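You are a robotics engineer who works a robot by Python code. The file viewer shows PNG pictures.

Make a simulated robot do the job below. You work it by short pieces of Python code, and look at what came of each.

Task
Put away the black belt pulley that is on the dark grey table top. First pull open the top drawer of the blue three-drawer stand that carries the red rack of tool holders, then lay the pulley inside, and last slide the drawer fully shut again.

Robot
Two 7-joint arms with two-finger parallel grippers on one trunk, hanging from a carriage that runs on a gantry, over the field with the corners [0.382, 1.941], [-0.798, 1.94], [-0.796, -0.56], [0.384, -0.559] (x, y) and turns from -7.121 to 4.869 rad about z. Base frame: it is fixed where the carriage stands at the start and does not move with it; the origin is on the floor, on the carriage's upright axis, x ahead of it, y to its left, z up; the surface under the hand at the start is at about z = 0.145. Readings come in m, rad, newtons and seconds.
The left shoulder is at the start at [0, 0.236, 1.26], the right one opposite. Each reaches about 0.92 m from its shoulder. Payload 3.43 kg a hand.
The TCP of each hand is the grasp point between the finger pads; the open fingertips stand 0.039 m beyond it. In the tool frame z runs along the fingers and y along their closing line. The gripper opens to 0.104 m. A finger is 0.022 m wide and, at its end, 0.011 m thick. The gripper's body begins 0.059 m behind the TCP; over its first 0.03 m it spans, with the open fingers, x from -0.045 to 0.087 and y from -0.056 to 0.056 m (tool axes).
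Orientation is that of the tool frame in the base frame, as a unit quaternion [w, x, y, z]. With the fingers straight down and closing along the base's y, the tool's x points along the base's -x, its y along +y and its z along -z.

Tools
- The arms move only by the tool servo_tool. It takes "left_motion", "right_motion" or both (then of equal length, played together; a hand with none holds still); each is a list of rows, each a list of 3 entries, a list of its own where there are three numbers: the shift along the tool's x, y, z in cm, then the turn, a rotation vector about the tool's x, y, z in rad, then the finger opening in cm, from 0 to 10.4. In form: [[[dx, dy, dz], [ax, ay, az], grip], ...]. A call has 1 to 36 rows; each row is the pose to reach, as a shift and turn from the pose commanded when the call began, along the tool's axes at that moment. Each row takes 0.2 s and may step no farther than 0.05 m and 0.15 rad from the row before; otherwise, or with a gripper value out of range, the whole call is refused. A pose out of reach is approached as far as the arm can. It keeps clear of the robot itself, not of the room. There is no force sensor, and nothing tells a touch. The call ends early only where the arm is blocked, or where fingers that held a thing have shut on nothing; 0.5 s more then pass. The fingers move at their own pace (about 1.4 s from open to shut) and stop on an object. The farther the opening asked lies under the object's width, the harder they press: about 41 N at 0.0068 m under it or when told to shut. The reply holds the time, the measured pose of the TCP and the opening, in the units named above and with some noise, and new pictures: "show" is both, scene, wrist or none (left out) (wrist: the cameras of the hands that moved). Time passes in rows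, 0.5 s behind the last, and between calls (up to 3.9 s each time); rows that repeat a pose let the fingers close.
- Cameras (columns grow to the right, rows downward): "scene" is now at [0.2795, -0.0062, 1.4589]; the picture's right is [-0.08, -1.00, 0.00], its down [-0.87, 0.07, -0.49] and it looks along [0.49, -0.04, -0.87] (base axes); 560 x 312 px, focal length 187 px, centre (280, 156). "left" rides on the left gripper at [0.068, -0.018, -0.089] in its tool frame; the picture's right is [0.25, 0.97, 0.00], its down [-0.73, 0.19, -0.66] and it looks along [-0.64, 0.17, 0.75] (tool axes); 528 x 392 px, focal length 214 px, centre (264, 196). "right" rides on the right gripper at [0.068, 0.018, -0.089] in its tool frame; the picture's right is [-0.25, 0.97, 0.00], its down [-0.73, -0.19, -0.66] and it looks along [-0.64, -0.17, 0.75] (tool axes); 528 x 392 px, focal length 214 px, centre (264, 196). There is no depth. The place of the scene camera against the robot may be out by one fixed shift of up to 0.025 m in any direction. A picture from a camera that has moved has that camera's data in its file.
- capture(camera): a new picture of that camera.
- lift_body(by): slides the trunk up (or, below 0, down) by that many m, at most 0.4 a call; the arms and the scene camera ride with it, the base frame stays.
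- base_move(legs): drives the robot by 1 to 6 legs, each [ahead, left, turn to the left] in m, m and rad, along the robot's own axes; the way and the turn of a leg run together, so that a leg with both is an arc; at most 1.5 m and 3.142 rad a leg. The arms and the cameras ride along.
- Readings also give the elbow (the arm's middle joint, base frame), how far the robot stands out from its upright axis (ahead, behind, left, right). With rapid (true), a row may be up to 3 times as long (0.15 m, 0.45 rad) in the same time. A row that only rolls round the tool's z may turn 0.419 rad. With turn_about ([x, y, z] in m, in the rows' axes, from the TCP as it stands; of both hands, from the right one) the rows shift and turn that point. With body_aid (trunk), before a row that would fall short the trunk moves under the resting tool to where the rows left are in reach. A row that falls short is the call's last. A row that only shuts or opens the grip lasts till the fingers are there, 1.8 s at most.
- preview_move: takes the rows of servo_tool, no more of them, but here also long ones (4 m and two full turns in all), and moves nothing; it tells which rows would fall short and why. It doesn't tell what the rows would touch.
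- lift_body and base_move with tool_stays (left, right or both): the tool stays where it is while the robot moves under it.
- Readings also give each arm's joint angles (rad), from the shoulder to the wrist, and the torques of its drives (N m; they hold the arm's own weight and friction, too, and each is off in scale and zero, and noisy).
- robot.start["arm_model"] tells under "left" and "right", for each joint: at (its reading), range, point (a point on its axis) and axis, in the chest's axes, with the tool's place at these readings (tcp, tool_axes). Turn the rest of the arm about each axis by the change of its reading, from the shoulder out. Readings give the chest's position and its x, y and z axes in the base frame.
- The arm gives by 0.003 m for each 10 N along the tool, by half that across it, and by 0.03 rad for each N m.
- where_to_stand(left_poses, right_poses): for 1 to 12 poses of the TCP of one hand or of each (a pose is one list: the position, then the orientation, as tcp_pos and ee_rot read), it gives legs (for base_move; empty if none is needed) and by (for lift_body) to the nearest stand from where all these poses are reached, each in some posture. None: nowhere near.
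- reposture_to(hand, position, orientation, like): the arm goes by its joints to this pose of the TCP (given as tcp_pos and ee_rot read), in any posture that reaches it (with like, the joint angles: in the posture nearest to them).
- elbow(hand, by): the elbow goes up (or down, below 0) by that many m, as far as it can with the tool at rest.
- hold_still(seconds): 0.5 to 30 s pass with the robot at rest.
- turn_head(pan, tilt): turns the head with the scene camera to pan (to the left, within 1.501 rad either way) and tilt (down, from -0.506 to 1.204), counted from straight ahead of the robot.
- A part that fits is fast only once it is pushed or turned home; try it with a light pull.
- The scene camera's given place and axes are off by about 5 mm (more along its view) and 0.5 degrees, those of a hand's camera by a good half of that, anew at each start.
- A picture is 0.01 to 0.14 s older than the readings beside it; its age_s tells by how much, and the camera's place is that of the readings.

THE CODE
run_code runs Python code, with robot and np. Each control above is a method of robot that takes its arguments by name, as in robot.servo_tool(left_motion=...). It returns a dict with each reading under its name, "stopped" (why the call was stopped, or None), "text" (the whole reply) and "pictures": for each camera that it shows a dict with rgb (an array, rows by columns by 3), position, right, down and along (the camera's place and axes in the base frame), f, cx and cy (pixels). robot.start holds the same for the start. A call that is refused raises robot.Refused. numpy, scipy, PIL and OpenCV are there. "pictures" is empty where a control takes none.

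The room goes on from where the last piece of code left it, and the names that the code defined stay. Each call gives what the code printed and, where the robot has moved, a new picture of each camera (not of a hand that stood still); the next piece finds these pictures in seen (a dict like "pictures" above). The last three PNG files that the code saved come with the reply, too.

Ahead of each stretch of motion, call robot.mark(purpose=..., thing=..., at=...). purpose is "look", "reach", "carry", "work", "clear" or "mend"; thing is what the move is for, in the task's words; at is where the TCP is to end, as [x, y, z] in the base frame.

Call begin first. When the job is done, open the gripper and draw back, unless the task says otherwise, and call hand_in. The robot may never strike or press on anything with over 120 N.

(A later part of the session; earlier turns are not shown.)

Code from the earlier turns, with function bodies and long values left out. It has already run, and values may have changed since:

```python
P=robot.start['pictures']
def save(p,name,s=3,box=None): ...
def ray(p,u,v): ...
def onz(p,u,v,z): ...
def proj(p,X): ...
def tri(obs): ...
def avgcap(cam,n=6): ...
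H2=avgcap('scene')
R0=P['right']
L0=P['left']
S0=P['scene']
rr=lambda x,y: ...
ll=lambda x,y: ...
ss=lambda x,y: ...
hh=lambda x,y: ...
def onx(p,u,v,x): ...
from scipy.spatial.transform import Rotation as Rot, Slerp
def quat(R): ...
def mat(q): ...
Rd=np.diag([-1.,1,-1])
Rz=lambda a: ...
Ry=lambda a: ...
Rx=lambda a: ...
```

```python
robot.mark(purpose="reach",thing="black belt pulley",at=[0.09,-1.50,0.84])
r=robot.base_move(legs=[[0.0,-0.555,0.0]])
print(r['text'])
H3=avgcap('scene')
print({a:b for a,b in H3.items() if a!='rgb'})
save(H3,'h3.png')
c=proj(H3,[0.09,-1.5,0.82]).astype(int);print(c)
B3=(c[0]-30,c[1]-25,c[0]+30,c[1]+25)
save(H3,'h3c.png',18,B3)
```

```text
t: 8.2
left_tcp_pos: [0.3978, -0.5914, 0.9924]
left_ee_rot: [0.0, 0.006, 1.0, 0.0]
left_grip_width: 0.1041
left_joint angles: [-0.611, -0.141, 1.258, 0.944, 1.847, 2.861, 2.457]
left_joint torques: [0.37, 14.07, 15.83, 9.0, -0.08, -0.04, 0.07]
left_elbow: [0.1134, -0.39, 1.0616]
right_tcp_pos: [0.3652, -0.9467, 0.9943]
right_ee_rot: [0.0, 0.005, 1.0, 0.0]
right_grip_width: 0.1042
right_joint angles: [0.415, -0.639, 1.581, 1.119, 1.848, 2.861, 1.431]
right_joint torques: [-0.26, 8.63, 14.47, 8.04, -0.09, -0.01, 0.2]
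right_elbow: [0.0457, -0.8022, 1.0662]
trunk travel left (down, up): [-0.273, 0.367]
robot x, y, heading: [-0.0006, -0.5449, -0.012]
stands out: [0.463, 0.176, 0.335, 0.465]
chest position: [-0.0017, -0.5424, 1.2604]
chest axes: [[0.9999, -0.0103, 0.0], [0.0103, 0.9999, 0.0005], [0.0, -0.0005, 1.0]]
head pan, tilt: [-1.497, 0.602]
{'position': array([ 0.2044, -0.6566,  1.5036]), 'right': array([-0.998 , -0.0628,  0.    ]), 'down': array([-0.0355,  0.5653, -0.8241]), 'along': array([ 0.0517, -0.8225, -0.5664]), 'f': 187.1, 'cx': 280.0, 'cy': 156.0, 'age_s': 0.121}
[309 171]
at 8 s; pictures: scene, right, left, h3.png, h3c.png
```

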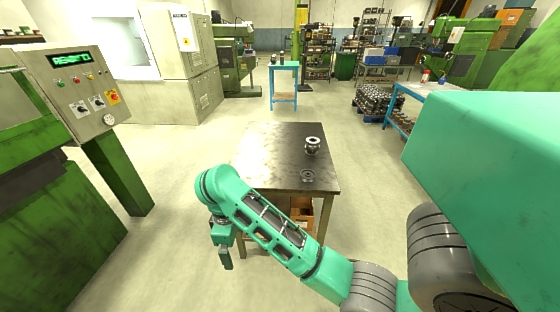

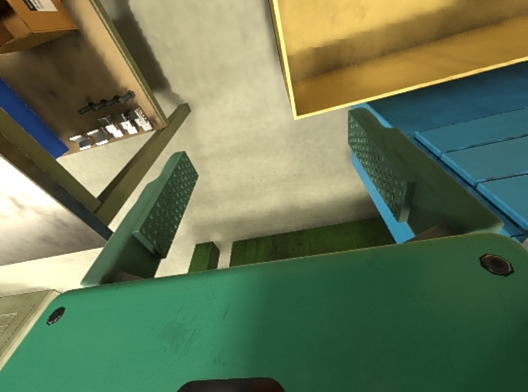

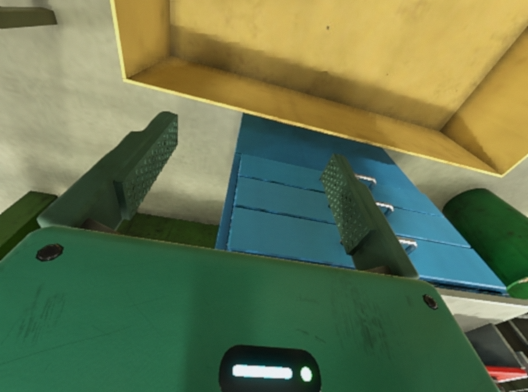

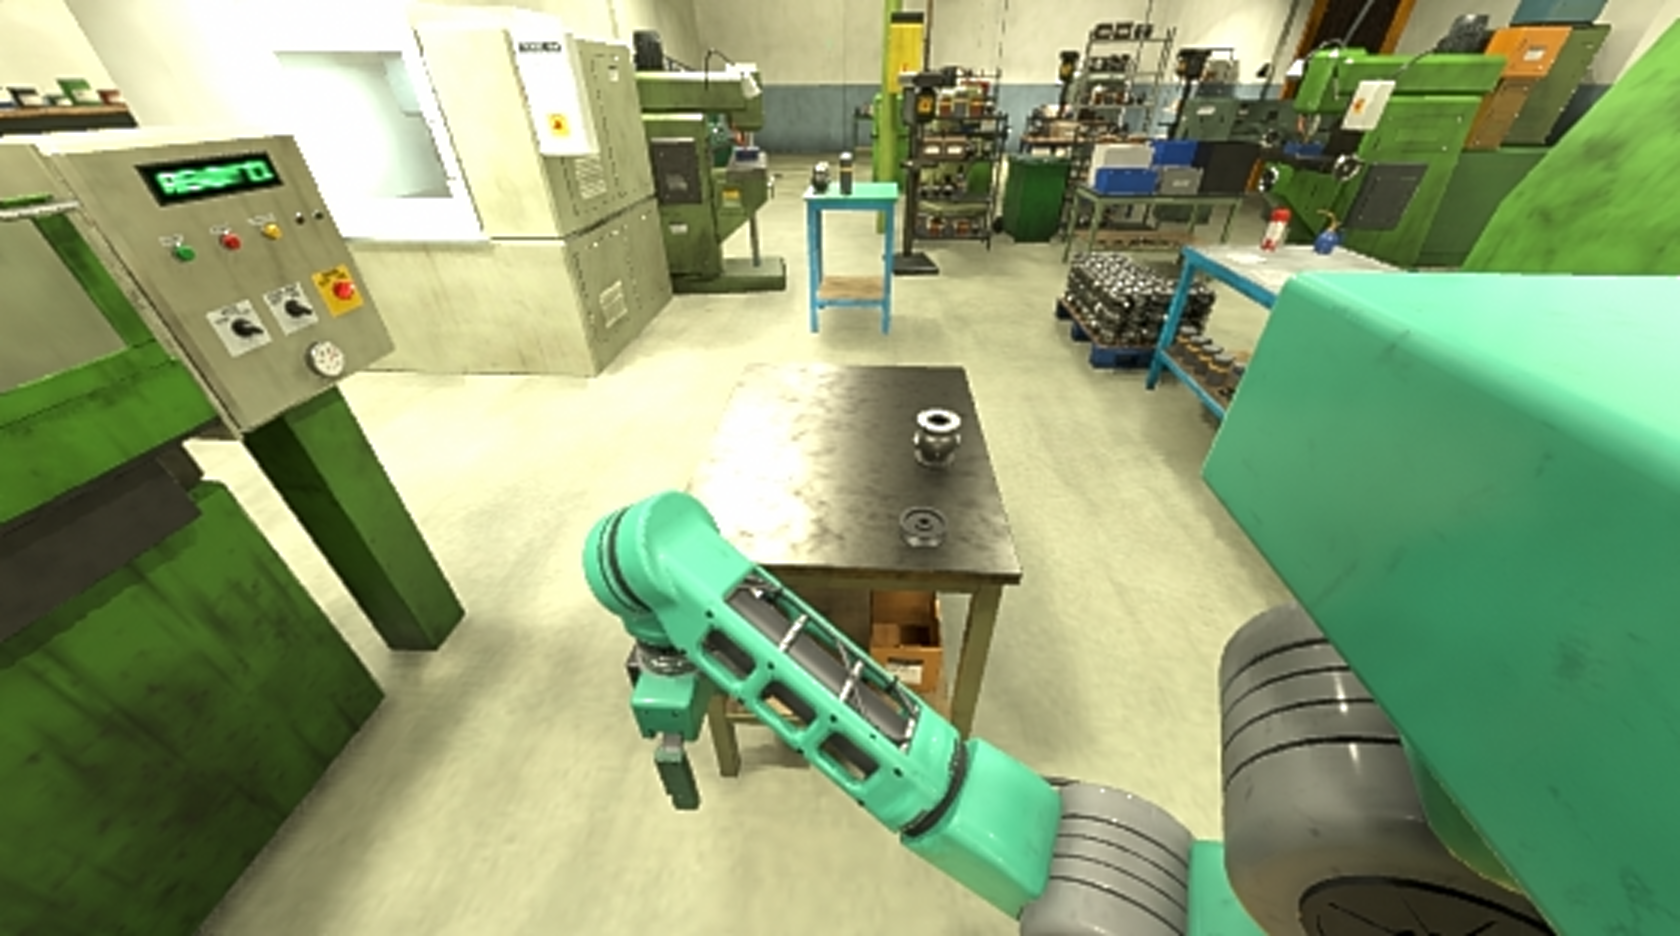

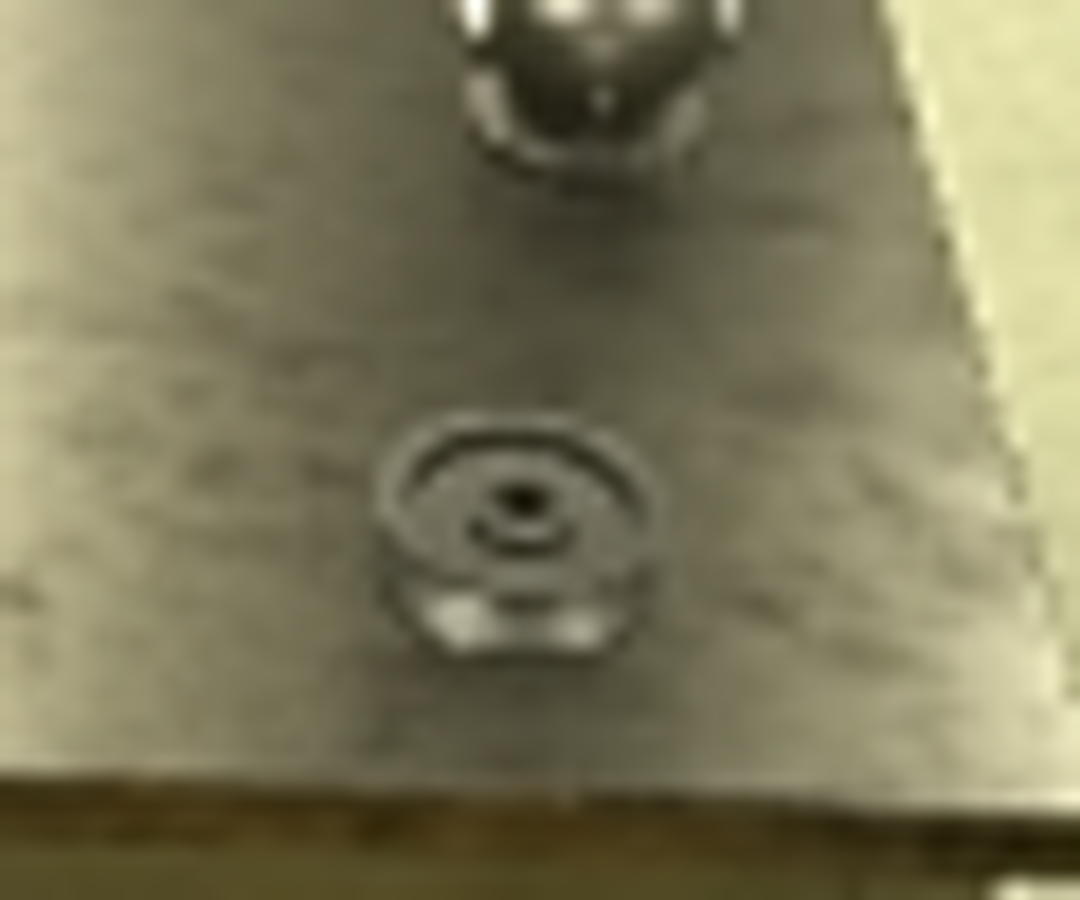

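```python
last=r
h3=lambda x,y:(H3,B3[0]+x/18,B3[1]+y/18)
h2=lambda x,y:(H2,240+x/12,90+y/12)
X,e=tri([h3(521,499),h2(797,479)]);print('pulley top',X,e)
print('corner',tri([(H3,1020/3,574/3),h2(1055,598)]))
print('far corner',tri([(H3,964/3,367/3),h2(932,148)]))
print('valve top',tri([(H3,938/3,420/3),h2(843,233)]))
a=onz(*h3(378,497),X[2]);b=onz(*h3(662,505),X[2]);print(a,b,np.linalg.norm(a-b))
AM=robot.start['arm_model']
def fk(hand,q,chest=None):
    m=AM[hand];R=np.eye(3);t=np.zeros(3);pts=[]
    for i in range(7):
        p=np.array(m['point'][i]);a=np.array(m['axis'][i]);a=a/np.linalg.norm(a)
        pts.append(R@p+t)
        Ri=Rot.from_rotvec(a*(q[i]-m['at'][i])).as_matrix()
        t=t+R@(p-Ri@p);R=R@Ri
    p=R@np.array(m['tcp'])+t;Rt=R@np.array(m['tool_axes']).T
    pts=np.array(pts)
    if chest is not None:
        c,C=chest; return c+C@p,C@Rt,c+pts@C.T
    return p,Rt,pts
def chest_of(r): return np.array(r['chest position']),np.array(r['chest axes']).T
from scipy.optimize import least_squares
def ik(hand,p,R,q0,chest):
    rg=np.array(AM[hand]['range']);q0=np.clip(q0,rg[:,0]+1e-3,rg[:,1]-1e-3)
    def f(q):
        pp,RR,_=fk(hand,q,chest)
        return np.r_[pp-p,0.3*Rot.from_matrix(R.T@RR).as_rotvec(),0.002*(q-q0)]
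    s=least_squares(f,q0,bounds=(rg[:,0],rg[:,1]))
    return s.x,np.linalg.norm(s.fun[:6])
print(fk('right',r['right_joint angles'],chest_of(r)))
for dz in [-.1,-.15,-.2]:
  for tilt in [.3,.4,.5,.6]:
    c,C=chest_of(r);c=c+[0,0,dz]
    q,e=ik('right',np.array([X[0],X[1]+0.01,X[2]+0.01]),Rz(-1.43)@Ry(-tilt)@Rd,np.array([1.4,.8,.8,.4,1.4,2.,1.5]),(c,C))
    print(dz,tilt,q,round(e,4),fk('right',q,(c,C))[2][3])
```

```text
pulley top [ 0.0981 -1.4679  0.832 ] [array([ 0.2, -0. ]), array([-0.2,  0. ])]
corner (array([-0.0626, -1.3701,  0.8036]), [array([ 0.1, -0. ]), array([-0.,  0.])])
far corner (array([-0.0623, -2.2029,  0.814 ]), [array([-0.1,  0. ]), array([ 0.1, -0. ])])
valve top (array([ 0.0607, -1.7086,  0.9122]), [array([ 0.2, -0. ]), array([-0.1,  0. ])])
[ 0.1436 -1.4659  0.832 ] [ 0.0562 -1.4675  0.832 ] 0.0874183389611405
(array([ 0.3663, -0.9455,  0.9954]), array([[-0.9999,  0.0094,  0.0013],
       [ 0.0094,  0.9999,  0.0019],
       [-0.0012,  0.0019, -1.    ]]), array([[-0.0041, -0.7783,  1.3631],
       [-0.0041, -0.7783,  1.2603],
       [-0.092 , -0.7385,  1.1305],
       [ 0.0472, -0.8015,  1.0658],
       [ 0.1602, -0.8526,  1.0893],
       [ 0.366 , -0.9459,  1.2099],
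       [ 0.3661, -0.9457,  1.1399]]))
-0.1 0.3 [1.4103 0.5676 0.5778 0.6728 2.5589 1.8369 2.5709] 0.0 [ 0.0332 -1.0251  0.9913]
-0.1 0.4 [1.41   0.4562 0.6243 0.7698 2.6005 1.7444 2.6137] 0.0 [ 0.0306 -1.0071  0.972 ]
-0.1 0.5 [1.4097 0.3594 0.6515 0.8609 2.6444 1.6402 2.6591] 0.0 [ 0.028  -0.9895  0.9547]
-0.1 0.6 [1.4093 0.2744 0.664  0.9448 2.6893 1.5257 2.7058] 0.0 [ 0.0254 -0.9723  0.9393]
-0.15 0.3 [1.4103 0.6034 0.6167 0.6913 2.4935 1.9683 2.5052] 0.0 [ 0.0342 -1.0318  0.9567]
-0.15 0.4 [1.41   0.4933 0.6625 0.7898 2.5397 1.8748 2.5526] 0.0 [ 0.0318 -1.0151  0.9369]
-0.15 0.5 [1.4097 0.3962 0.6898 0.8836 2.5878 1.7704 2.6019] 0.0 [ 0.0294 -0.9986  0.9189]
-0.15 0.6 [1.4093 0.3098 0.7029 0.9713 2.6365 1.6565 2.6522] 0.0 [ 0.0269 -0.9821  0.9024]
-0.2 0.3 [1.4103 0.6623 0.6424 0.6903 2.4259 2.0923 2.4373] 0.0 [ 0.0356 -1.0405  0.9263]
-0.2 0.4 [1.41   0.5517 0.6903 0.79   2.4767 1.9984 2.4892] 0.0 [ 0.0333 -1.0252  0.9058]
-0.2 0.5 [1.4097 0.4532 0.7202 0.8862 2.529  1.8944 2.5427] 0.0 [ 0.0311 -1.0099  0.8868]
-0.2 0.6 [1.4093 0.3647 0.7356 0.9774 2.5817 1.7814 2.5967] 0.0 [ 0.0288 -0.9945  0.8693]
at 8 s; pictures: none, as the robot has not moved
```

```python
def pose(hand,r=None):
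    r=r or last
    return np.array(r[hand+'_tcp_pos']),mat(r[hand+'_ee_rot'])
def rows_from(hand,poses,grips,ref=None):
    p0,R0=ref if ref is not None else pose(hand)
    if np.isscalar(grips): grips=[grips]*len(poses)
    return [[(100*R0.T@(p-p0)).tolist(),Rot.from_matrix(R0.T@R).as_rotvec().tolist(),float(g)] for (p,R),g in zip(poses,grips)]
def ease(n):
    t=np.arange(1,n+1)/n
    return 0.5*t+0.5*(3*t**2-2*t**3)
def rinterp(R0,R1,s): return R0@Rot.from_rotvec(s*Rot.from_matrix(R0.T@R1).as_rotvec()).as_matrix()
def line(p0,R0,p1,R1,n): return [(p0+(np.array(p1)-p0)*s,rinterp(R0,R1,s)) for s in ease(n)]
def steps(hand,poses):
    ps=[pose(hand)]+list(poses)
    return max(np.linalg.norm(b[0]-a[0]) for a,b in zip(ps,ps[1:])),max(Rot.from_matrix(a[1].T@b[1]).magnitude() for a,b in zip(ps,ps[1:]))
PC=np.array([0.099,-1.468,0.817])
Rg=Rz(-1.43)@Ry(-0.3)@Rd
pg=PC-Rg[:,2]*0.032
pre=pg-Rg[:,2]*0.075
print(pg,pre)
p0,R0=pose('right');sh=np.array([-0.004,-0.778])
a0=np.arctan2(*(p0[:2]-sh)[::-1]);a1=np.arctan2(*(pre[:2]-sh)[::-1]);r0=np.linalg.norm(p0[:2]-sh);r1=np.linalg.norm(pre[:2]-sh)
poses=[]
for s in ease(17):
    a=a0+(a1-a0)*s;rad=r0+(r1-r0)*s
    poses.append((np.array([sh[0]+rad*np.cos(a),sh[1]+rad*np.sin(a),p0[2]+(pre[2]-p0[2])*s**2]),rinterp(R0,Rg,s)))
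print(steps('right',poses))
rows=rows_from('right',poses,10.4)
print(robot.preview_move(right_motion=rows+rows_from('right',[(pg,Rg)],10.4))['text'])
```

```text
[ 0.0977 -1.4586  0.8476] [ 0.0946 -1.4367  0.9192]
(np.float64(0.04502891809792028), 0.10624504752281995)
every row is in reach
at 8 s; pictures: scene
```

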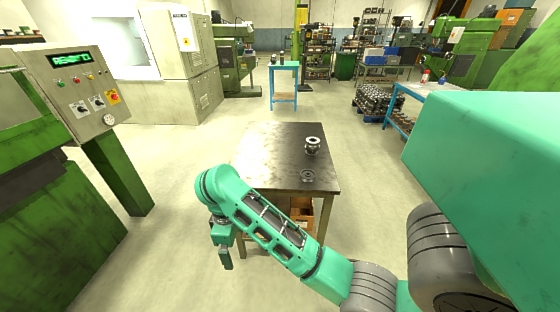

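```python
robot.mark(purpose="reach",thing="black belt pulley",at=pg.tolist())
last=robot.servo_tool(right_motion=rows)
print(last['text'])
W1=avgcap('right');H4=avgcap('scene')
save(W1,'w1.png',3);save(H4,'h4.png',10,(250,120,370,220))
print(pose('right'),Rg)
```

```text
t: 12.7
left_tcp_pos: [0.3979, -0.5929, 0.9927]
left_ee_rot: [0.0, 0.006, 1.0, 0.0]
left_grip_width: 0.1041
left_joint angles: [-0.611, -0.141, 1.255, 0.946, 1.848, 2.859, 2.459]
left_joint torques: [0.22, 13.84, 16.39, 9.02, -0.17, -0.14, 0.07]
left_elbow: [0.1141, -0.391, 1.0643]
right_tcp_pos: [0.0934, -1.4392, 0.921]
right_ee_rot: [0.112, 0.649, 0.747, -0.097]
right_grip_width: 0.1042
right_joint angles: [1.408, 0.463, 0.574, 0.792, 2.548, 1.855, 2.564]
right_joint torques: [-0.28, 19.94, 16.0, 8.76, -0.1, -0.12, 0.18]
right_elbow: [0.0292, -1.0081, 1.063]
right joints allow a turn about the tool's z of: [0.349, -5.585]
trunk travel left (down, up): [-0.273, 0.367]
robot x, y, heading: [-0.0007, -0.5454, -0.012]
stands out: [0.463, 0.106, 0.335, 0.924]
chest position: [-0.0031, -0.5442, 1.2609]
chest axes: [[0.9999, -0.0104, 0.0], [0.0104, 0.9999, 0.0], [0.0, 0.0, 1.0]]
head pan, tilt: [-1.497, 0.602]
(array([ 0.0934, -1.4392,  0.921 ]), array([[-0.1335,  0.9902,  0.0414],
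       [ 0.9468,  0.1398, -0.29  ],
       [-0.2929,  0.0005, -0.9561]])) [[-0.1341  0.9901  0.0415]
 [ 0.9459  0.1403 -0.2926]
 [-0.2955  0.     -0.9553]]
at 13 s; pictures: scene, right, w1.png, h4.png
```

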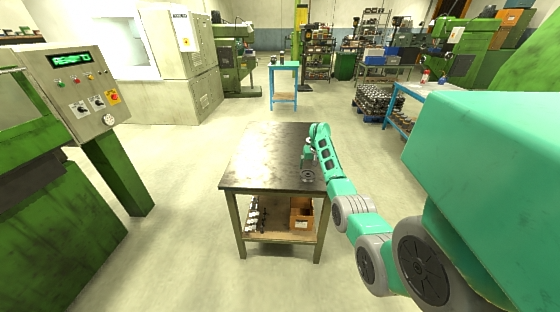

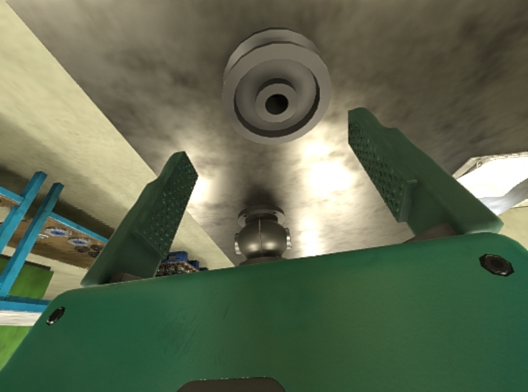

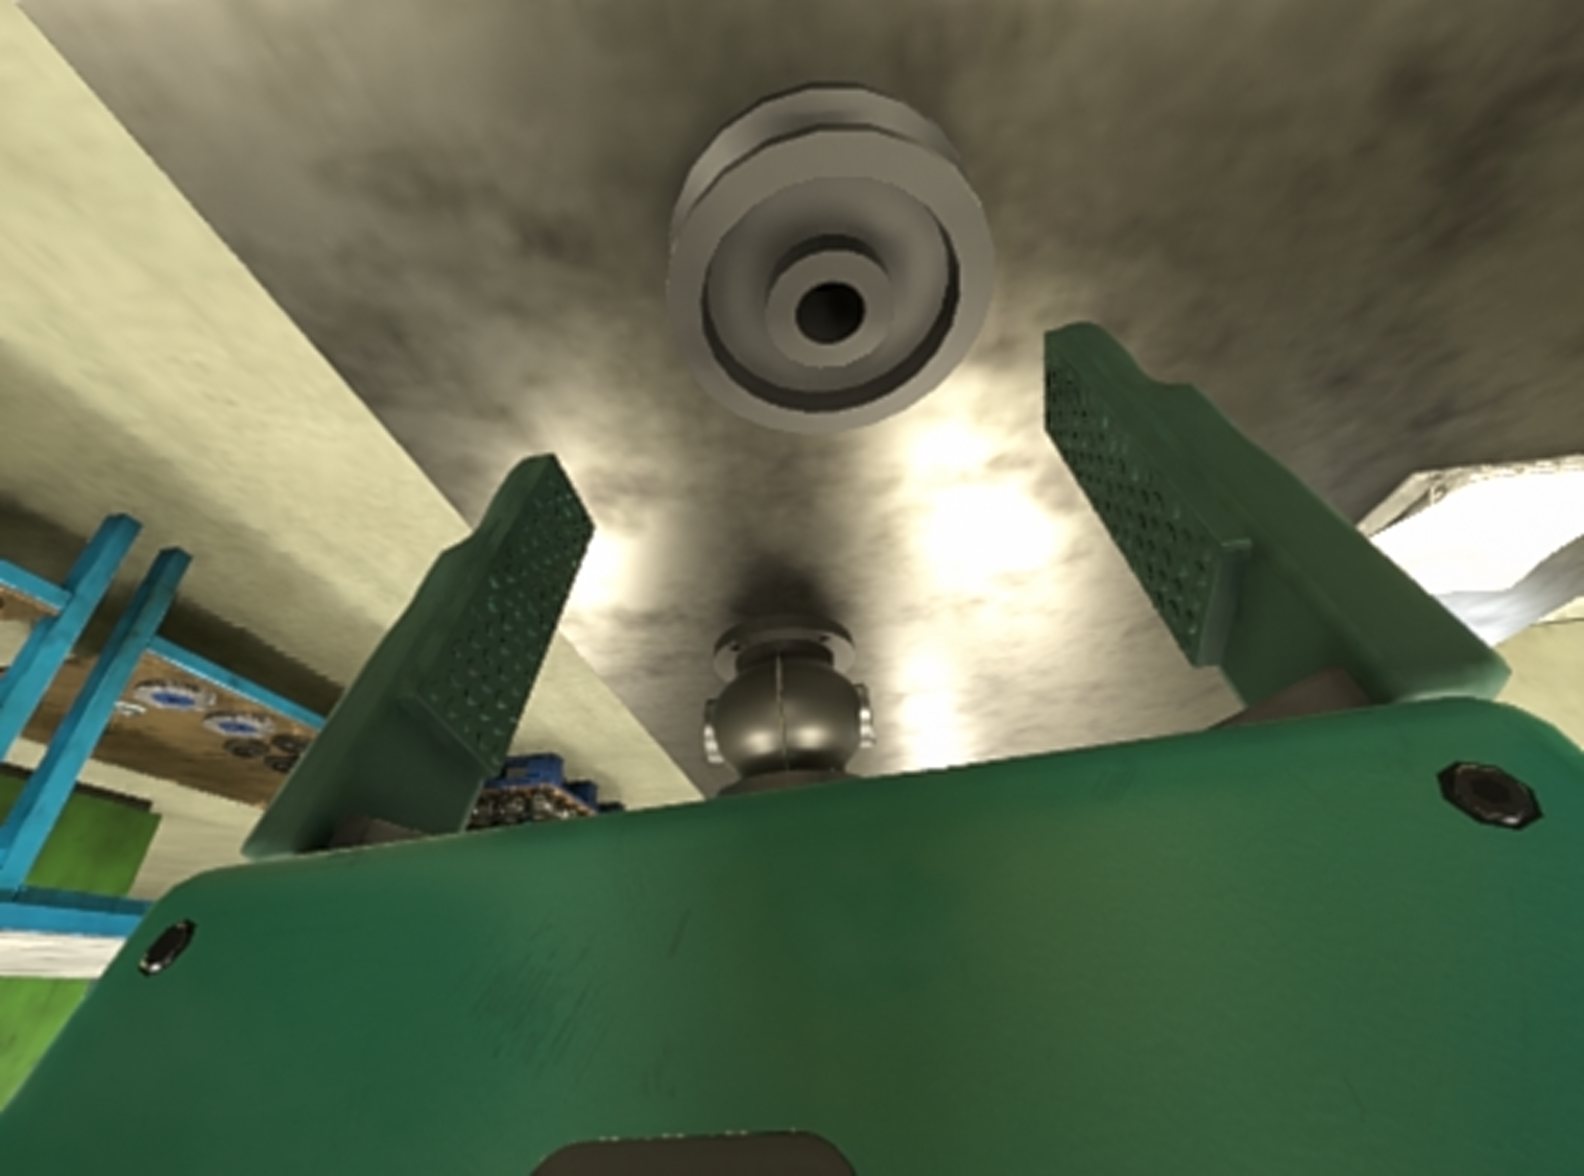

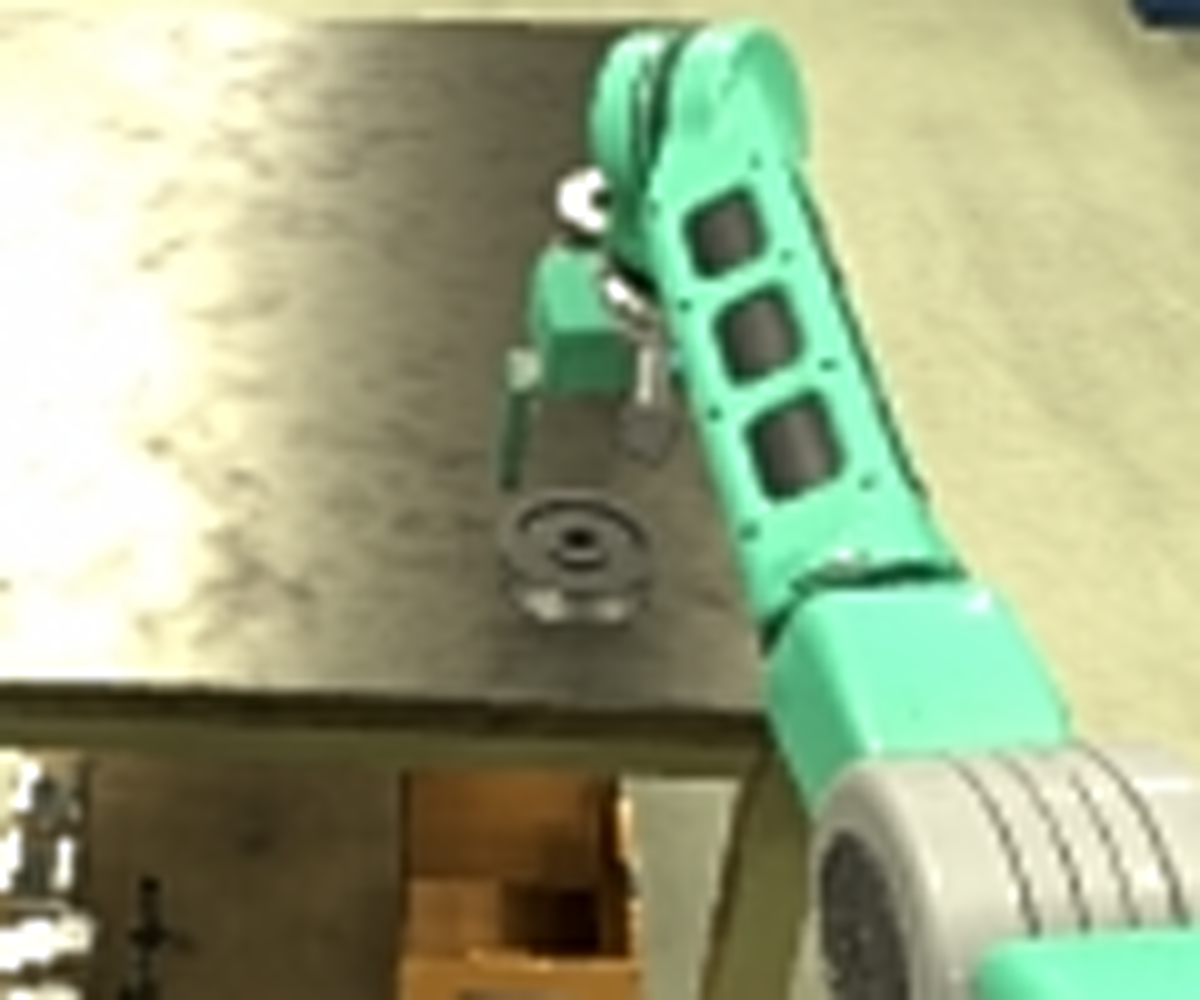

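```python
p,R=pose('right')
for sx in (-.011,0,.011):
    tip=p+R@np.array([sx,0.0575,0.039]);print('tip in scene',(proj(H4,tip)-[250,120])*10)
for sy in (-.052,.052):
  for sx in (-.011,.011):
    print('tip in wrist',proj(W1,p+R@np.array([sx,sy,0.039]))*3)
def circ(P_,pts,z):
    Q=np.array([onz(P_,u,v,z)[:2] for u,v in pts])
    s=np.linalg.lstsq(np.c_[2*Q,np.ones(len(Q))],(Q**2).sum(1),rcond=None)[0]
    rad=np.sqrt(s[2]+s[0]**2+s[1]**2);return s[:2],2*rad,np.std(np.linalg.norm(Q-s[:2],axis=1))
top=np.array([(668,290),(690,215),(745,160),(820,131),(870,131),(955,168),(996,270),(975,340),(900,410),(820,434),(740,415),(690,365)])/3
bot=np.array([(720,130),(770,94),(815,82),(865,84),(905,102)])/3
for z in (.81,.82,.83,.84,.85):
    c,d,e=circ(W1,top,z)
    zb=min(np.arange(.75,.85,.0005),key=lambda zb:sum((np.linalg.norm(onz(W1,u,v,zb)[:2]-c)-d/2)**2 for u,v in bot))
    print(z,c,d,e,'bottom',zb,'scene',(proj(H4,[*c,z])-[250,120])*10,'bore',onz(W1,830/3,313/3,z))
print(tri([(W1,830/3,313/3),(H4,250+57.8,120+53.8)]))
print('table edge',[ (z,onz(W1,20/3,5/3,z),onz(W1,465/3,522/3,z),onz(W1,700/3,795/3,z)) for z in (.79,.80,.81)])
```

```text
tip in scene [488.2748 474.8007]
tip in scene [491.0956 491.7532]
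tip in scene [493.9553 508.9399]
tip in wrist [590.5625 543.8441]
tip in wrist [546.1637 467.6847]
tip in wrist [1026.0353  447.8386]
tip in wrist [1023.7269  350.6719]
0.81 [ 0.1128 -1.4676] 0.0978524277270176 0.0004334978108525314 bottom 0.7824999999999964 scene [552.283  569.2713] bore [ 0.1123 -1.4677  0.81  ]
0.82 [ 0.1121 -1.4607] 0.09223195514078762 0.00040859845353755433 bottom 0.7944999999999951 scene [555.5455 563.8736] bore [ 0.1116 -1.4608  0.82  ]
0.83 [ 0.1113 -1.4537] 0.08661148255448378 0.000383699096222663 bottom 0.8059999999999938 scene [558.8802 558.3564] bore [ 0.1109 -1.4538  0.83  ]
0.84 [ 0.1106 -1.4468] 0.08099100996820038 0.00035879973890775316 bottom 0.8174999999999926 scene [562.2896 552.7157] bore [ 0.1102 -1.4468  0.84  ]
0.85 [ 0.1099 -1.4398] 0.07537053738198914 0.0003339003815928321 bottom 0.8289999999999913 scene [565.7761 546.9473] bore [ 0.1095 -1.4399  0.85  ]
(array([ 0.107 , -1.4257,  0.8692]), [array([-2.1, -1. ]), array([-0.2, -0.1])])
table edge [(0.79, array([-0.0582, -1.3795,  0.79  ]), array([-0.0588, -1.5624,  0.79  ]), array([-0.0606, -2.0494,  0.79  ])), (0.8, array([-0.05  , -1.3778,  0.8   ]), array([-0.0506, -1.5512,  0.8   ]), array([-0.0523, -2.0131,  0.8   ])), (0.81, array([-0.0418, -1.3761,  0.81  ]), array([-0.0424, -1.5401,  0.81  ]), array([-0.044 , -1.9769,  0.81  ]))]
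at 13 s; pictures: none, as the robot has not moved
```

```python
def adj(P_,d):
    Q=dict(P_);B=np.array([P_['right'],P_['down'],P_['along']]).T
    Q['position']=P_['position']+B@d[:3];B2=B@Rot.from_rotvec(d[3:6]).as_matrix()
    Q['right'],Q['down'],Q['along']=B2.T;return Q
tipsR=[((-.011,-.052),(594,527)),((.011,-.052),(553,455)),((-.011,.052),(1045,430)),((.011,.052),(1045,333))]
def res(x):
    W=adj(W1,x[:6]);ds=x[6:12];c=x[12:15];rad=x[15];e=[]
    e+=list(x[:3]/.004)+list(x[3:6]/.005)+list(ds[:3]/.012)+list(ds[3:]/.009)
    for (sx,sy),uv in tipsR: e+=list((proj(W,p+R@np.array([sx,sy,.039]))-np.array(uv)/3)/1.0)
    e+=list((proj(adj(H4,ds),p+R@np.array([.009,.0575,.039]))-[301,168.9])/.4)
    for u,v in top: e.append((np.linalg.norm(onz(W,u,v,c[2])[:2]-c[:2])-rad)/.0005)
    e+=list((proj(adj(H4,ds),c)-[307.8,173.8])/.2)
    e+=list((proj(adj(H2,ds),c)-h2(797,479)[1:])/.4)
    e.append((np.linalg.norm(proj(adj(H3,ds),c+[rad,0,0])-proj(adj(H3,ds),c-[rad,0,0]))-284/18)/.5)
    return np.array(e)
s=least_squares(res,np.r_[np.zeros(12),.11,-1.454,.83,.043])
sd=np.sqrt(np.diag(np.linalg.inv(s.jac.T@s.jac)))
print(s.x,sd,s.fun,sep='\n')
dR=s.x[:6];dS=s.x[6:12];c=s.x[12:15];W=adj(W1,dR)
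zb=min(np.arange(.75,.85,.0005),key=lambda zb:sum((np.linalg.norm(onz(W,u,v,zb)[:2]-c[:2])-s.x[15])**2 for u,v in bot));print(zb)
print(R.T@(c-p))
```

```text
[-0.0026  0.0027  0.0034 -0.      0.0005 -0.0011 -0.0046  0.0082 -0.0051
 -0.0004 -0.0042 -0.0018  0.1083 -1.4585  0.8291  0.0436]
[0.0008 0.0007 0.0008 0.0046 0.0047 0.0038 0.0062 0.0063 0.0096 0.0058
 0.0055 0.0076 0.0005 0.0031 0.0044 0.0012]
[-0.662   0.6699  0.8542 -0.0088  0.1016 -0.2105 -0.3805  0.685  -0.4224
 -0.0433 -0.4675 -0.2038  0.9397  1.4891 -0.3147 -0.9421 -0.303   0.6809
 -0.3656 -0.8791 -0.3093  0.0708 -0.0485  0.6156  0.1163 -0.032  -0.3476
  0.394   0.1534 -0.2769 -1.1826  1.5595  0.5681 -1.5149  0.2062  0.1626
 -0.228  -0.3895  0.0124]
0.8049999999999939
[0.0066 0.012  0.0941]
at 13 s; pictures: none, as the robot has not moved
```

```python
PC=np.array([0.1083,-1.4585,0.8205])
pg=PC-Rg[:,2]*0.029;print(pg)
p0,R0=pose('right')
d=pg-p0;dz=Rg[:,2]*(d@Rg[:,2]);dl=d-dz
poses=[(p0+dz*a+dl*b,rinterp(R0,Rg,b)) for a,b in [(.15,.45),(.4,.9),(.68,1),(.88,1),(1,1)]]
robot.mark(purpose="reach",thing="black belt pulley",at=pg.tolist())
last=robot.servo_tool(right_motion=rows_from('right',poses,10.4))
print(last['stopped'],pose('right'),last['right_joint torques'])
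W2=avgcap('right');save(W2,'w2.png',3)
print(proj(adj(W2,dR),c)*3)
```

```text
[ 0.1071 -1.45    0.8482]
None (array([ 0.1093, -1.4485,  0.8478]), array([[-0.1333,  0.9901,  0.0433],
       [ 0.9446,  0.1401, -0.2969],
       [-0.3001,  0.0013, -0.9539]])) [-0.1, 20.04, 15.94, 9.13, 0.01, -0.28, 0.13]
[798.1957 505.9906]
at 14 s; pictures: scene, right, w2.png
```

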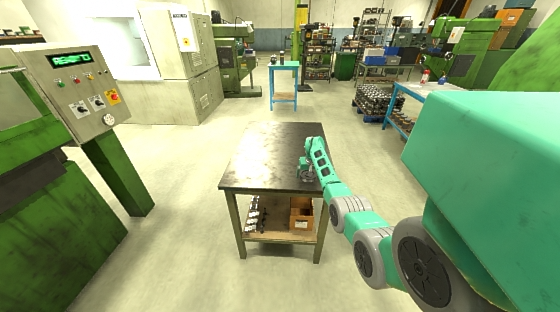

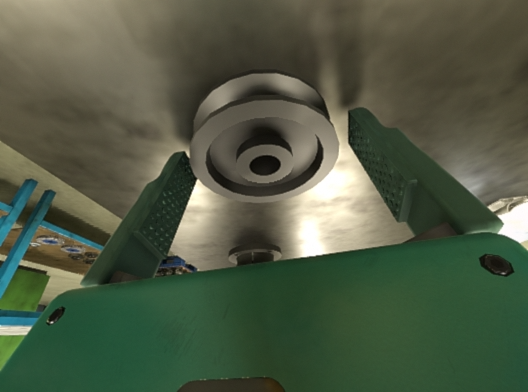

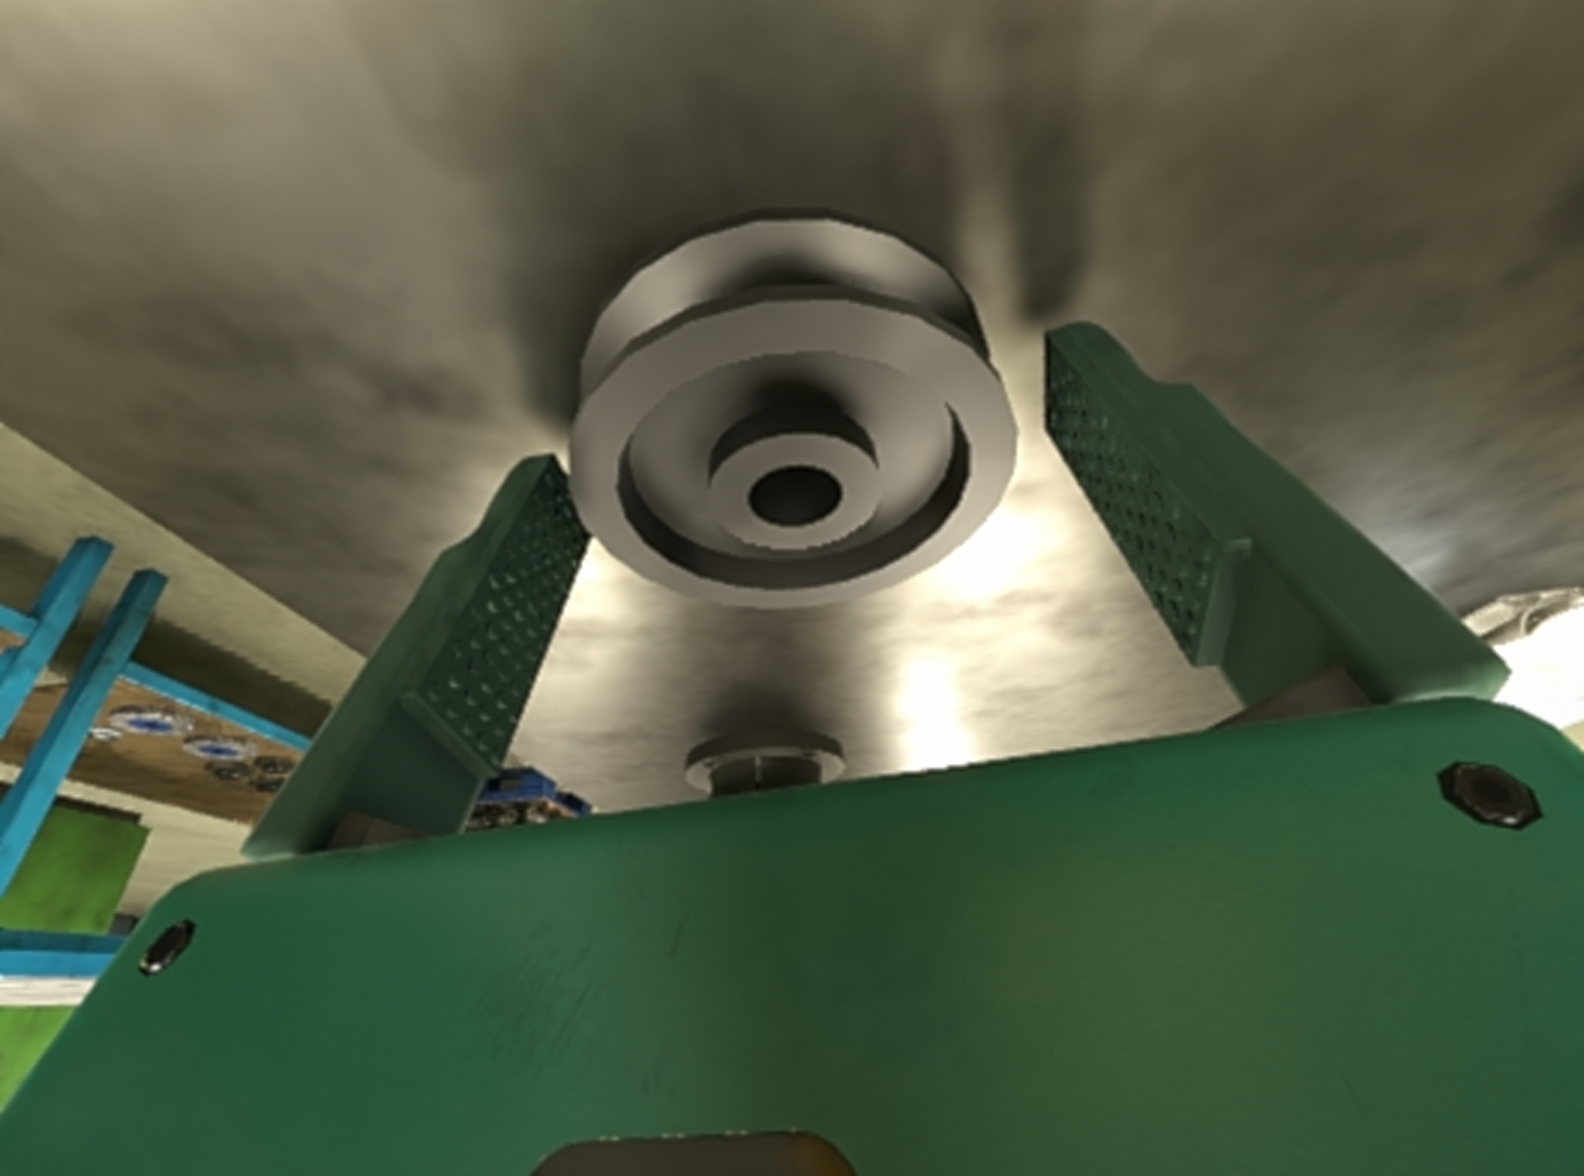

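```python
Wa,Wb=adj(W1,dR),adj(W2,dR)
print('bore',tri([(Wa,830/3,313/3),(Wb,795/3,497/3)]))
top2=np.array([(570,460),(585,408),(630,355),(690,319),(765,299),(845,299),(920,318),(975,352),(1005,392),(1018,435),(1000,500),(940,560),(870,593),(780,608),(680,597),(610,555)])/3
bot2=np.array([(760,208),(826,208),(892,227),(945,260),(693,226)])/3
for z in (.815,.82,.825,.83):
    c1,d1,_=circ(Wa,top,z);c2,d2,e=circ(Wb,top2,z)
    zb=min(np.arange(.75,.85,.0005),key=lambda zb:sum((np.linalg.norm(onz(Wb,u,v,zb)[:2]-c2)-d2/2)**2 for u,v in bot2))
    print(z,c1,round(d1,4),c2,round(d2,4),e,zb)
```

```text
bore (array([ 0.108 , -1.4623,  0.8237]), [array([-0.3, -0.1]), array([0.4, 0.1])])
0.815 [ 0.1093 -1.4683] 0.0952 [ 0.1072 -1.4727] 0.0995 0.0004939924850421617 0.786499999999996
0.82 [ 0.109  -1.4649] 0.0924 [ 0.1074 -1.4667] 0.0943 0.0004679807606495065 0.7929999999999953
0.825 [ 0.1086 -1.4614] 0.0895 [ 0.1077 -1.4607] 0.089 0.000441969036256923 0.7994999999999945
0.83 [ 0.1083 -1.4579] 0.0867 [ 0.1079 -1.4548] 0.0838 0.0004159573118642018 0.8059999999999938
at 14 s; pictures: none, as the robot has not moved
```

```python
pg=np.array([0.1068,-1.4532,0.8437])
robot.mark(purpose="reach",thing="black belt pulley",at=pg.tolist())
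p0,R0=pose('right')
last=robot.servo_tool(right_motion=rows_from('right',[(pg,R0),(pg,R0)],[10.4,7.5]))
print(last['text'])
W3=avgcap('right');save(W3,'w3.png',2)
grasp=pose('right')
```

```text
t: 15.9
left_tcp_pos: [0.3981, -0.5925, 0.9928]
left_ee_rot: [0.0, 0.006, 1.0, 0.0]
left_grip_width: 0.1041
left_joint angles: [-0.611, -0.141, 1.255, 0.946, 1.848, 2.859, 2.459]
left_joint torques: [0.43, 13.3, 16.43, 9.03, -0.19, -0.15, 0.06]
left_elbow: [0.1141, -0.391, 1.0643]
right_tcp_pos: [0.1063, -1.4527, 0.8427]
right_ee_rot: [0.115, 0.648, 0.746, -0.099]
right_grip_width: 0.0892
right_joint angles: [1.395, 0.569, 0.384, 0.681, 2.663, 1.587, 2.698]
right_joint torques: [0.47, 20.97, 15.77, 8.79, -0.36, -0.53, 0.22]
right_elbow: [0.0325, -1.0177, 1.0619]
right joints allow a turn about the tool's z of: [0.175, -5.76]
trunk travel left (down, up): [-0.273, 0.367]
robot x, y, heading: [-0.0006, -0.5454, -0.012]
stands out: [0.463, 0.106, 0.335, 0.937]
chest position: [-0.0029, -0.5439, 1.2609]
chest axes: [[0.9999, -0.0103, 0.0001], [0.0103, 0.9999, 0.0003], [-0.0001, -0.0003, 1.0]]
head pan, tilt: [-1.497, 0.602]
at 16 s; pictures: scene, right, w3.png
```

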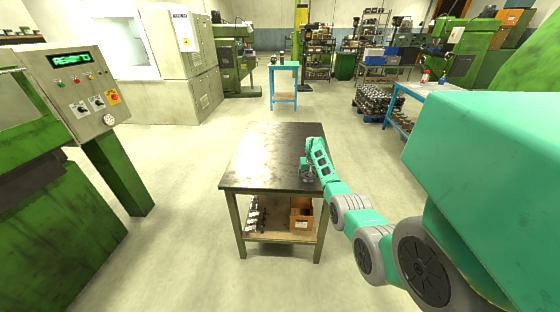

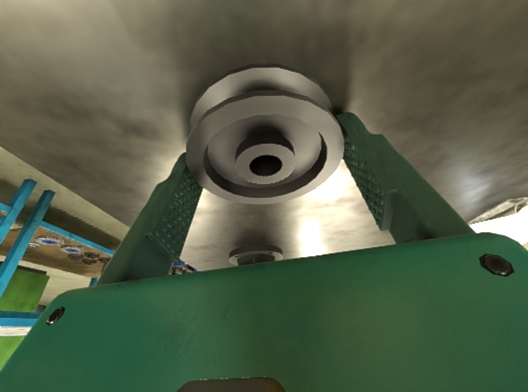

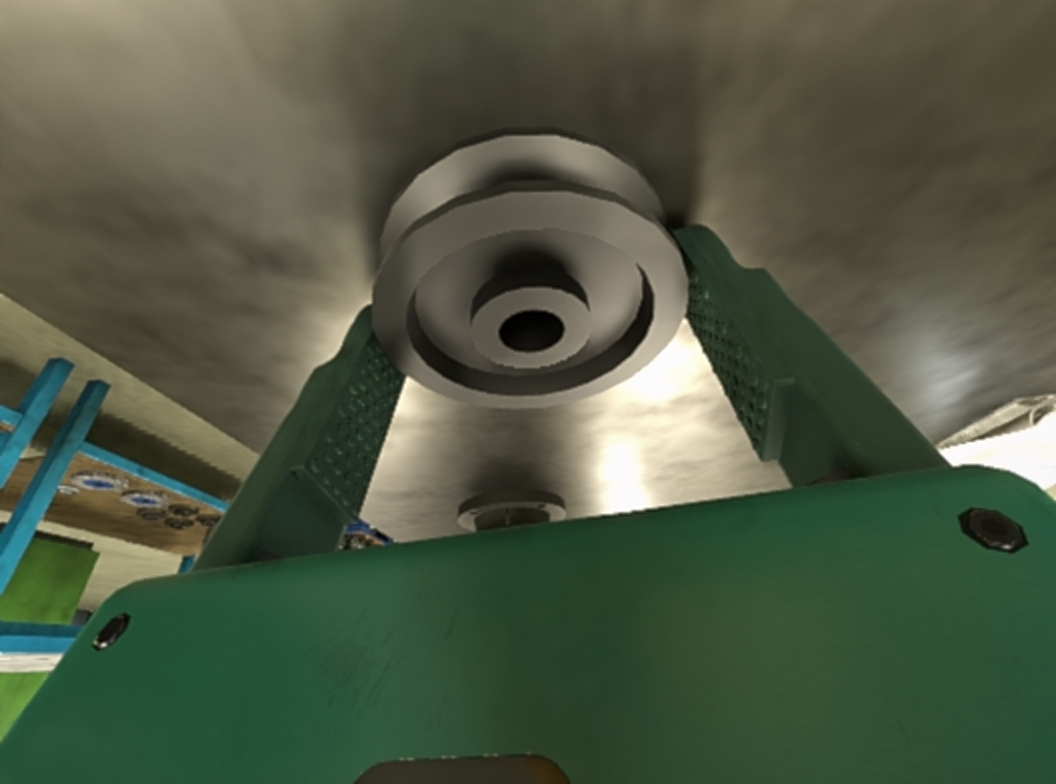

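```python
def Rh(pitch,side=1,yaw=0):
    z=np.array([np.cos(pitch),0,-np.sin(pitch)]);x=np.array([0,side,0.]);y=np.cross(z,x)
    return np.c_[x,y,z]@Ry(yaw*side)
BAR=np.array([0.611,-0.261,0.805])
def margin(hand,q):
    rg=np.array(AM[hand]['range']);return np.minimum(q-rg[:,0],rg[:,1]-q)
def track(hand,poses,q,chest):
    out=[]
    for p_,R_ in poses:
        q,e=ik(hand,p_,R_,q,chest);out.append((q,e))
    return out
ql=np.array(last['left_joint angles'])
for bx in (-0.1,-0.2):
  for by in (-0.33,):
    for pitch in (0.3,0.5,0.7):
      for side in (1,-1):
        ch=(np.array([bx,by,1.26]),np.eye(3))
        p0,R0,_=fk('left',ql,ch);R1=Rh(pitch,side);g=BAR-R1[:,2]*.02
        ps=line(p0,R0,g-R1[:,2]*.07,R1,16)+[(g,R1)]+line(g,R1,g-[.27,0,0],R1,5)
        o=track('left',ps,ql,ch)
        print(bx,by,pitch,side,'err',round(max(e for q,e in o),4),np.round(o[16][0],2),np.round(o[-1][0],2),np.round(fk('left',o[-1][0],ch)[2][3],2))
```

```text
-0.1 -0.33 0.3 1 err 0.0 [-0.33  0.23  0.32  0.83  1.83  0.39  2.77] [-0.66 -0.66  0.47  1.61  1.67  0.76  2.79] [-0.17 -0.04  0.97]
-0.1 -0.33 0.3 -1 err 0.4134 [ 0.06  0.54 -0.23  1.71  2.86  1.91  3.  ] [ 0.31 -0.1  -0.23  2.47  2.86  2.25  3.  ] [-0.13 -0.1   0.93]
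-0.1 -0.33 0.5 1 err 0.0 [-0.32  0.2   0.47  0.78  2.37  0.57  2.15] [-0.62 -0.72  0.62  1.62  2.06  0.86  2.38] [-0.17 -0.04  0.97]
-0.1 -0.33 0.5 -1 err 0.3939 [-0.13  0.65 -0.23  1.88  1.85  2.86  3.  ] [-0.13  0.18 -0.23  2.47  1.88  2.86  3.  ] [-0.04 -0.1   0.94]
-0.1 -0.33 0.7 1 err 0.0 [-0.3   0.27  0.5   0.74  2.57  0.81  1.84] [-0.57 -0.71  0.71  1.62  2.31  1.07  2.03] [-0.16 -0.06  0.98]
-0.1 -0.33 0.7 -1 err 0.3578 [-0.13  0.68 -0.23  1.78  1.84  2.86  3.  ] [-0.12  0.18 -0.23  2.38  1.88  2.86  3.  ] [-0.04 -0.1   0.94]
-0.2 -0.33 0.3 1 err 0.0243 [-0.27  0.87 -0.23  0.62  1.65  0.29  3.  ] [-0.48 -0.11 -0.1   1.73  1.92  0.62  2.57] [-0.21 -0.09  0.93]
-0.2 -0.33 0.3 -1 err 0.4357 [ 0.03  0.73 -0.23  1.45  2.86  1.78  3.  ] [ 0.18  0.16 -0.23  2.19  2.86  2.12  3.  ] [-0.15 -0.08  0.94]
-0.2 -0.33 0.5 1 err 0.0089 [-0.27  1.07 -0.22  0.33  1.96  0.3   2.72] [-0.46 -0.3   0.35  1.55  2.27  0.8   2.14] [-0.2  -0.09  0.95]
-0.2 -0.33 0.5 -1 err 0.436 [-0.12  0.79 -0.23  1.71  1.86  2.86  3.  ] [-0.15  0.37 -0.23  2.25  1.84  2.86  3.  ] [-0.08 -0.11  0.95]
-0.2 -0.33 0.7 1 err 0.014 [-0.26  1.13 -0.23  0.33  2.53  0.48  2.07] [-0.43 -0.1   0.09  1.73  2.44  1.1   1.81] [-0.18 -0.1   0.94]
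-0.2 -0.33 0.7 -1 err 0.4022 [-0.12  0.82 -0.23  1.61  1.85  2.86  3.  ] [-0.14  0.39 -0.23  2.15  1.84  2.86  3.  ] [-0.08 -0.11  0.96]
at 16 s; pictures: none, as the robot has not moved
```

```python
p0,R0=pose('right');sh=np.array([-0.005,-0.78])
tgt=np.array([0.50,-0.85,0.985]);R1=Rz(-0.14)@Ry(-0.3)@Rd
a0=np.arctan2(*(p0[:2]-sh)[::-1]);a1=np.arctan2(*(tgt[:2]-sh)[::-1]);r0=np.linalg.norm(p0[:2]-sh);r1=np.linalg.norm(tgt[:2]-sh)
sm=lambda t:(lambda u:3*u*u-2*u**3)(np.clip(t,0,1))
poses=[];N=26
ss_=np.r_[0,0,0.004,0.004+0.996*ease(N-3)]
for i,s_ in enumerate(ss_):
    a=a0+(a1-a0)*s_;rad=r0+(r1-r0)*(1-(1-s_)**2)
    poses.append((np.array([sh[0]+rad*np.cos(a),sh[1]+rad*np.sin(a),p0[2]+(tgt[2]-p0[2])*sm((i+1)/7)]),rinterp(R0,R1,s_)))
print(steps('right',poses))
rows=rows_from('right',poses,7.5)
pv=robot.preview_move(right_motion=rows)['text'];print(pv)
if pv.startswith('every row'):
    robot.mark(purpose="carry",thing="black belt pulley",at=tgt.tolist())
    last=robot.servo_tool(right_motion=rows);print(last['text'])
```

```text
(np.float64(0.040237711978895925), 0.06981437459372837)
every row is in reach
t: 21.5
left_tcp_pos: [0.3976, -0.5928, 0.9926]
left_ee_rot: [0.0, 0.006, 1.0, 0.0]
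left_grip_width: 0.1041
left_joint angles: [-0.611, -0.14, 1.237, 0.96, 1.857, 2.85, 2.468]
left_joint torques: [0.74, 14.68, 15.42, 8.29, -0.17, -0.09, 0.1]
left_elbow: [0.1114, -0.3874, 1.0637]
right_tcp_pos: [0.4979, -0.8506, 0.9853]
right_ee_rot: [0.145, 0.069, 0.987, -0.011]
right_grip_width: 0.0892
right_joint angles: [0.129, -0.166, 0.923, 1.401, 2.248, 2.375, 2.246]
right_joint torques: [-0.34, 14.81, 17.37, 10.06, 0.1, -0.34, 0.19]
right_elbow: [0.1048, -0.7918, 1.0128]
right joints allow a turn about the tool's z of: [0.873, -5.411]
trunk travel left (down, up): [-0.273, 0.367]
robot x, y, heading: [-0.0006, -0.5454, -0.012]
stands out: [0.531, 0.106, 0.335, 0.361]
chest position: [-0.0023, -0.544, 1.2639]
chest axes: [[0.9999, -0.0104, -0.0003], [0.0104, 0.9999, 0.0001], [0.0003, -0.0001, 1.0]]
head pan, tilt: [-1.497, 0.602]
at 22 s; pictures: scene, right
```

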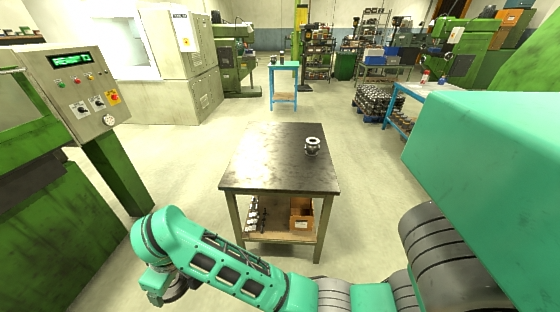

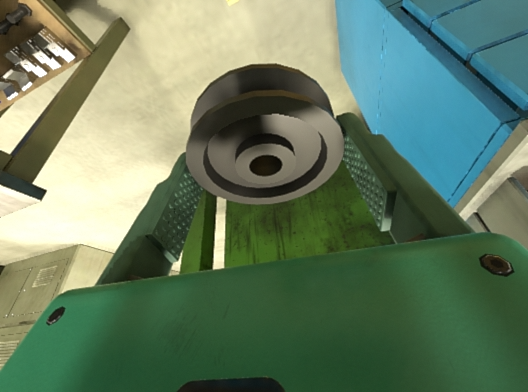

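```python
robot.mark(purpose="carry",thing="black belt pulley",at=[0.41,-0.635,0.985])
robot.turn_head(pan=0.05,tilt=0.98)
last=robot.base_move(legs=[[-0.09,0.215,0.0]])
print(last['text'])
H5=avgcap('scene');L5=avgcap('left');R5=avgcap('right')
save(H5,'h5.png');save(L5,'l5.png');save(R5,'r5.png')
```

```text
t: 25.6
left_tcp_pos: [0.3069, -0.3762, 0.9912]
left_ee_rot: [0.0, 0.005, 1.0, 0.0]
left_grip_width: 0.1041
left_joint angles: [-0.611, -0.14, 1.237, 0.96, 1.857, 2.85, 2.468]
left_joint torques: [0.55, 13.87, 16.17, 8.35, -0.13, -0.12, 0.07]
left_elbow: [0.0217, -0.1724, 1.0638]
right_tcp_pos: [0.4087, -0.6354, 0.9841]
right_ee_rot: [0.149, 0.068, 0.986, -0.009]
right_grip_width: 0.0892
right_joint angles: [0.131, -0.169, 0.918, 1.41, 2.258, 2.365, 2.253]
right_joint torques: [-0.26, 14.7, 17.0, 10.69, -0.05, -0.52, 0.17]
right_elbow: [0.0127, -0.5793, 1.0103]
trunk travel left (down, up): [-0.277, 0.363]
robot x, y, heading: [-0.0897, -0.3283, -0.011]
stands out: [0.53, 0.107, 0.335, 0.361]
chest position: [-0.0908, -0.3285, 1.264]
chest axes: [[1.0, -0.0082, -0.0005], [0.0082, 1.0, 0.0004], [0.0005, -0.0004, 1.0]]
head pan, tilt: [0.049, 0.981]
at 26 s; pictures: scene, right, left, h5.png, l5.png, r5.png
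```

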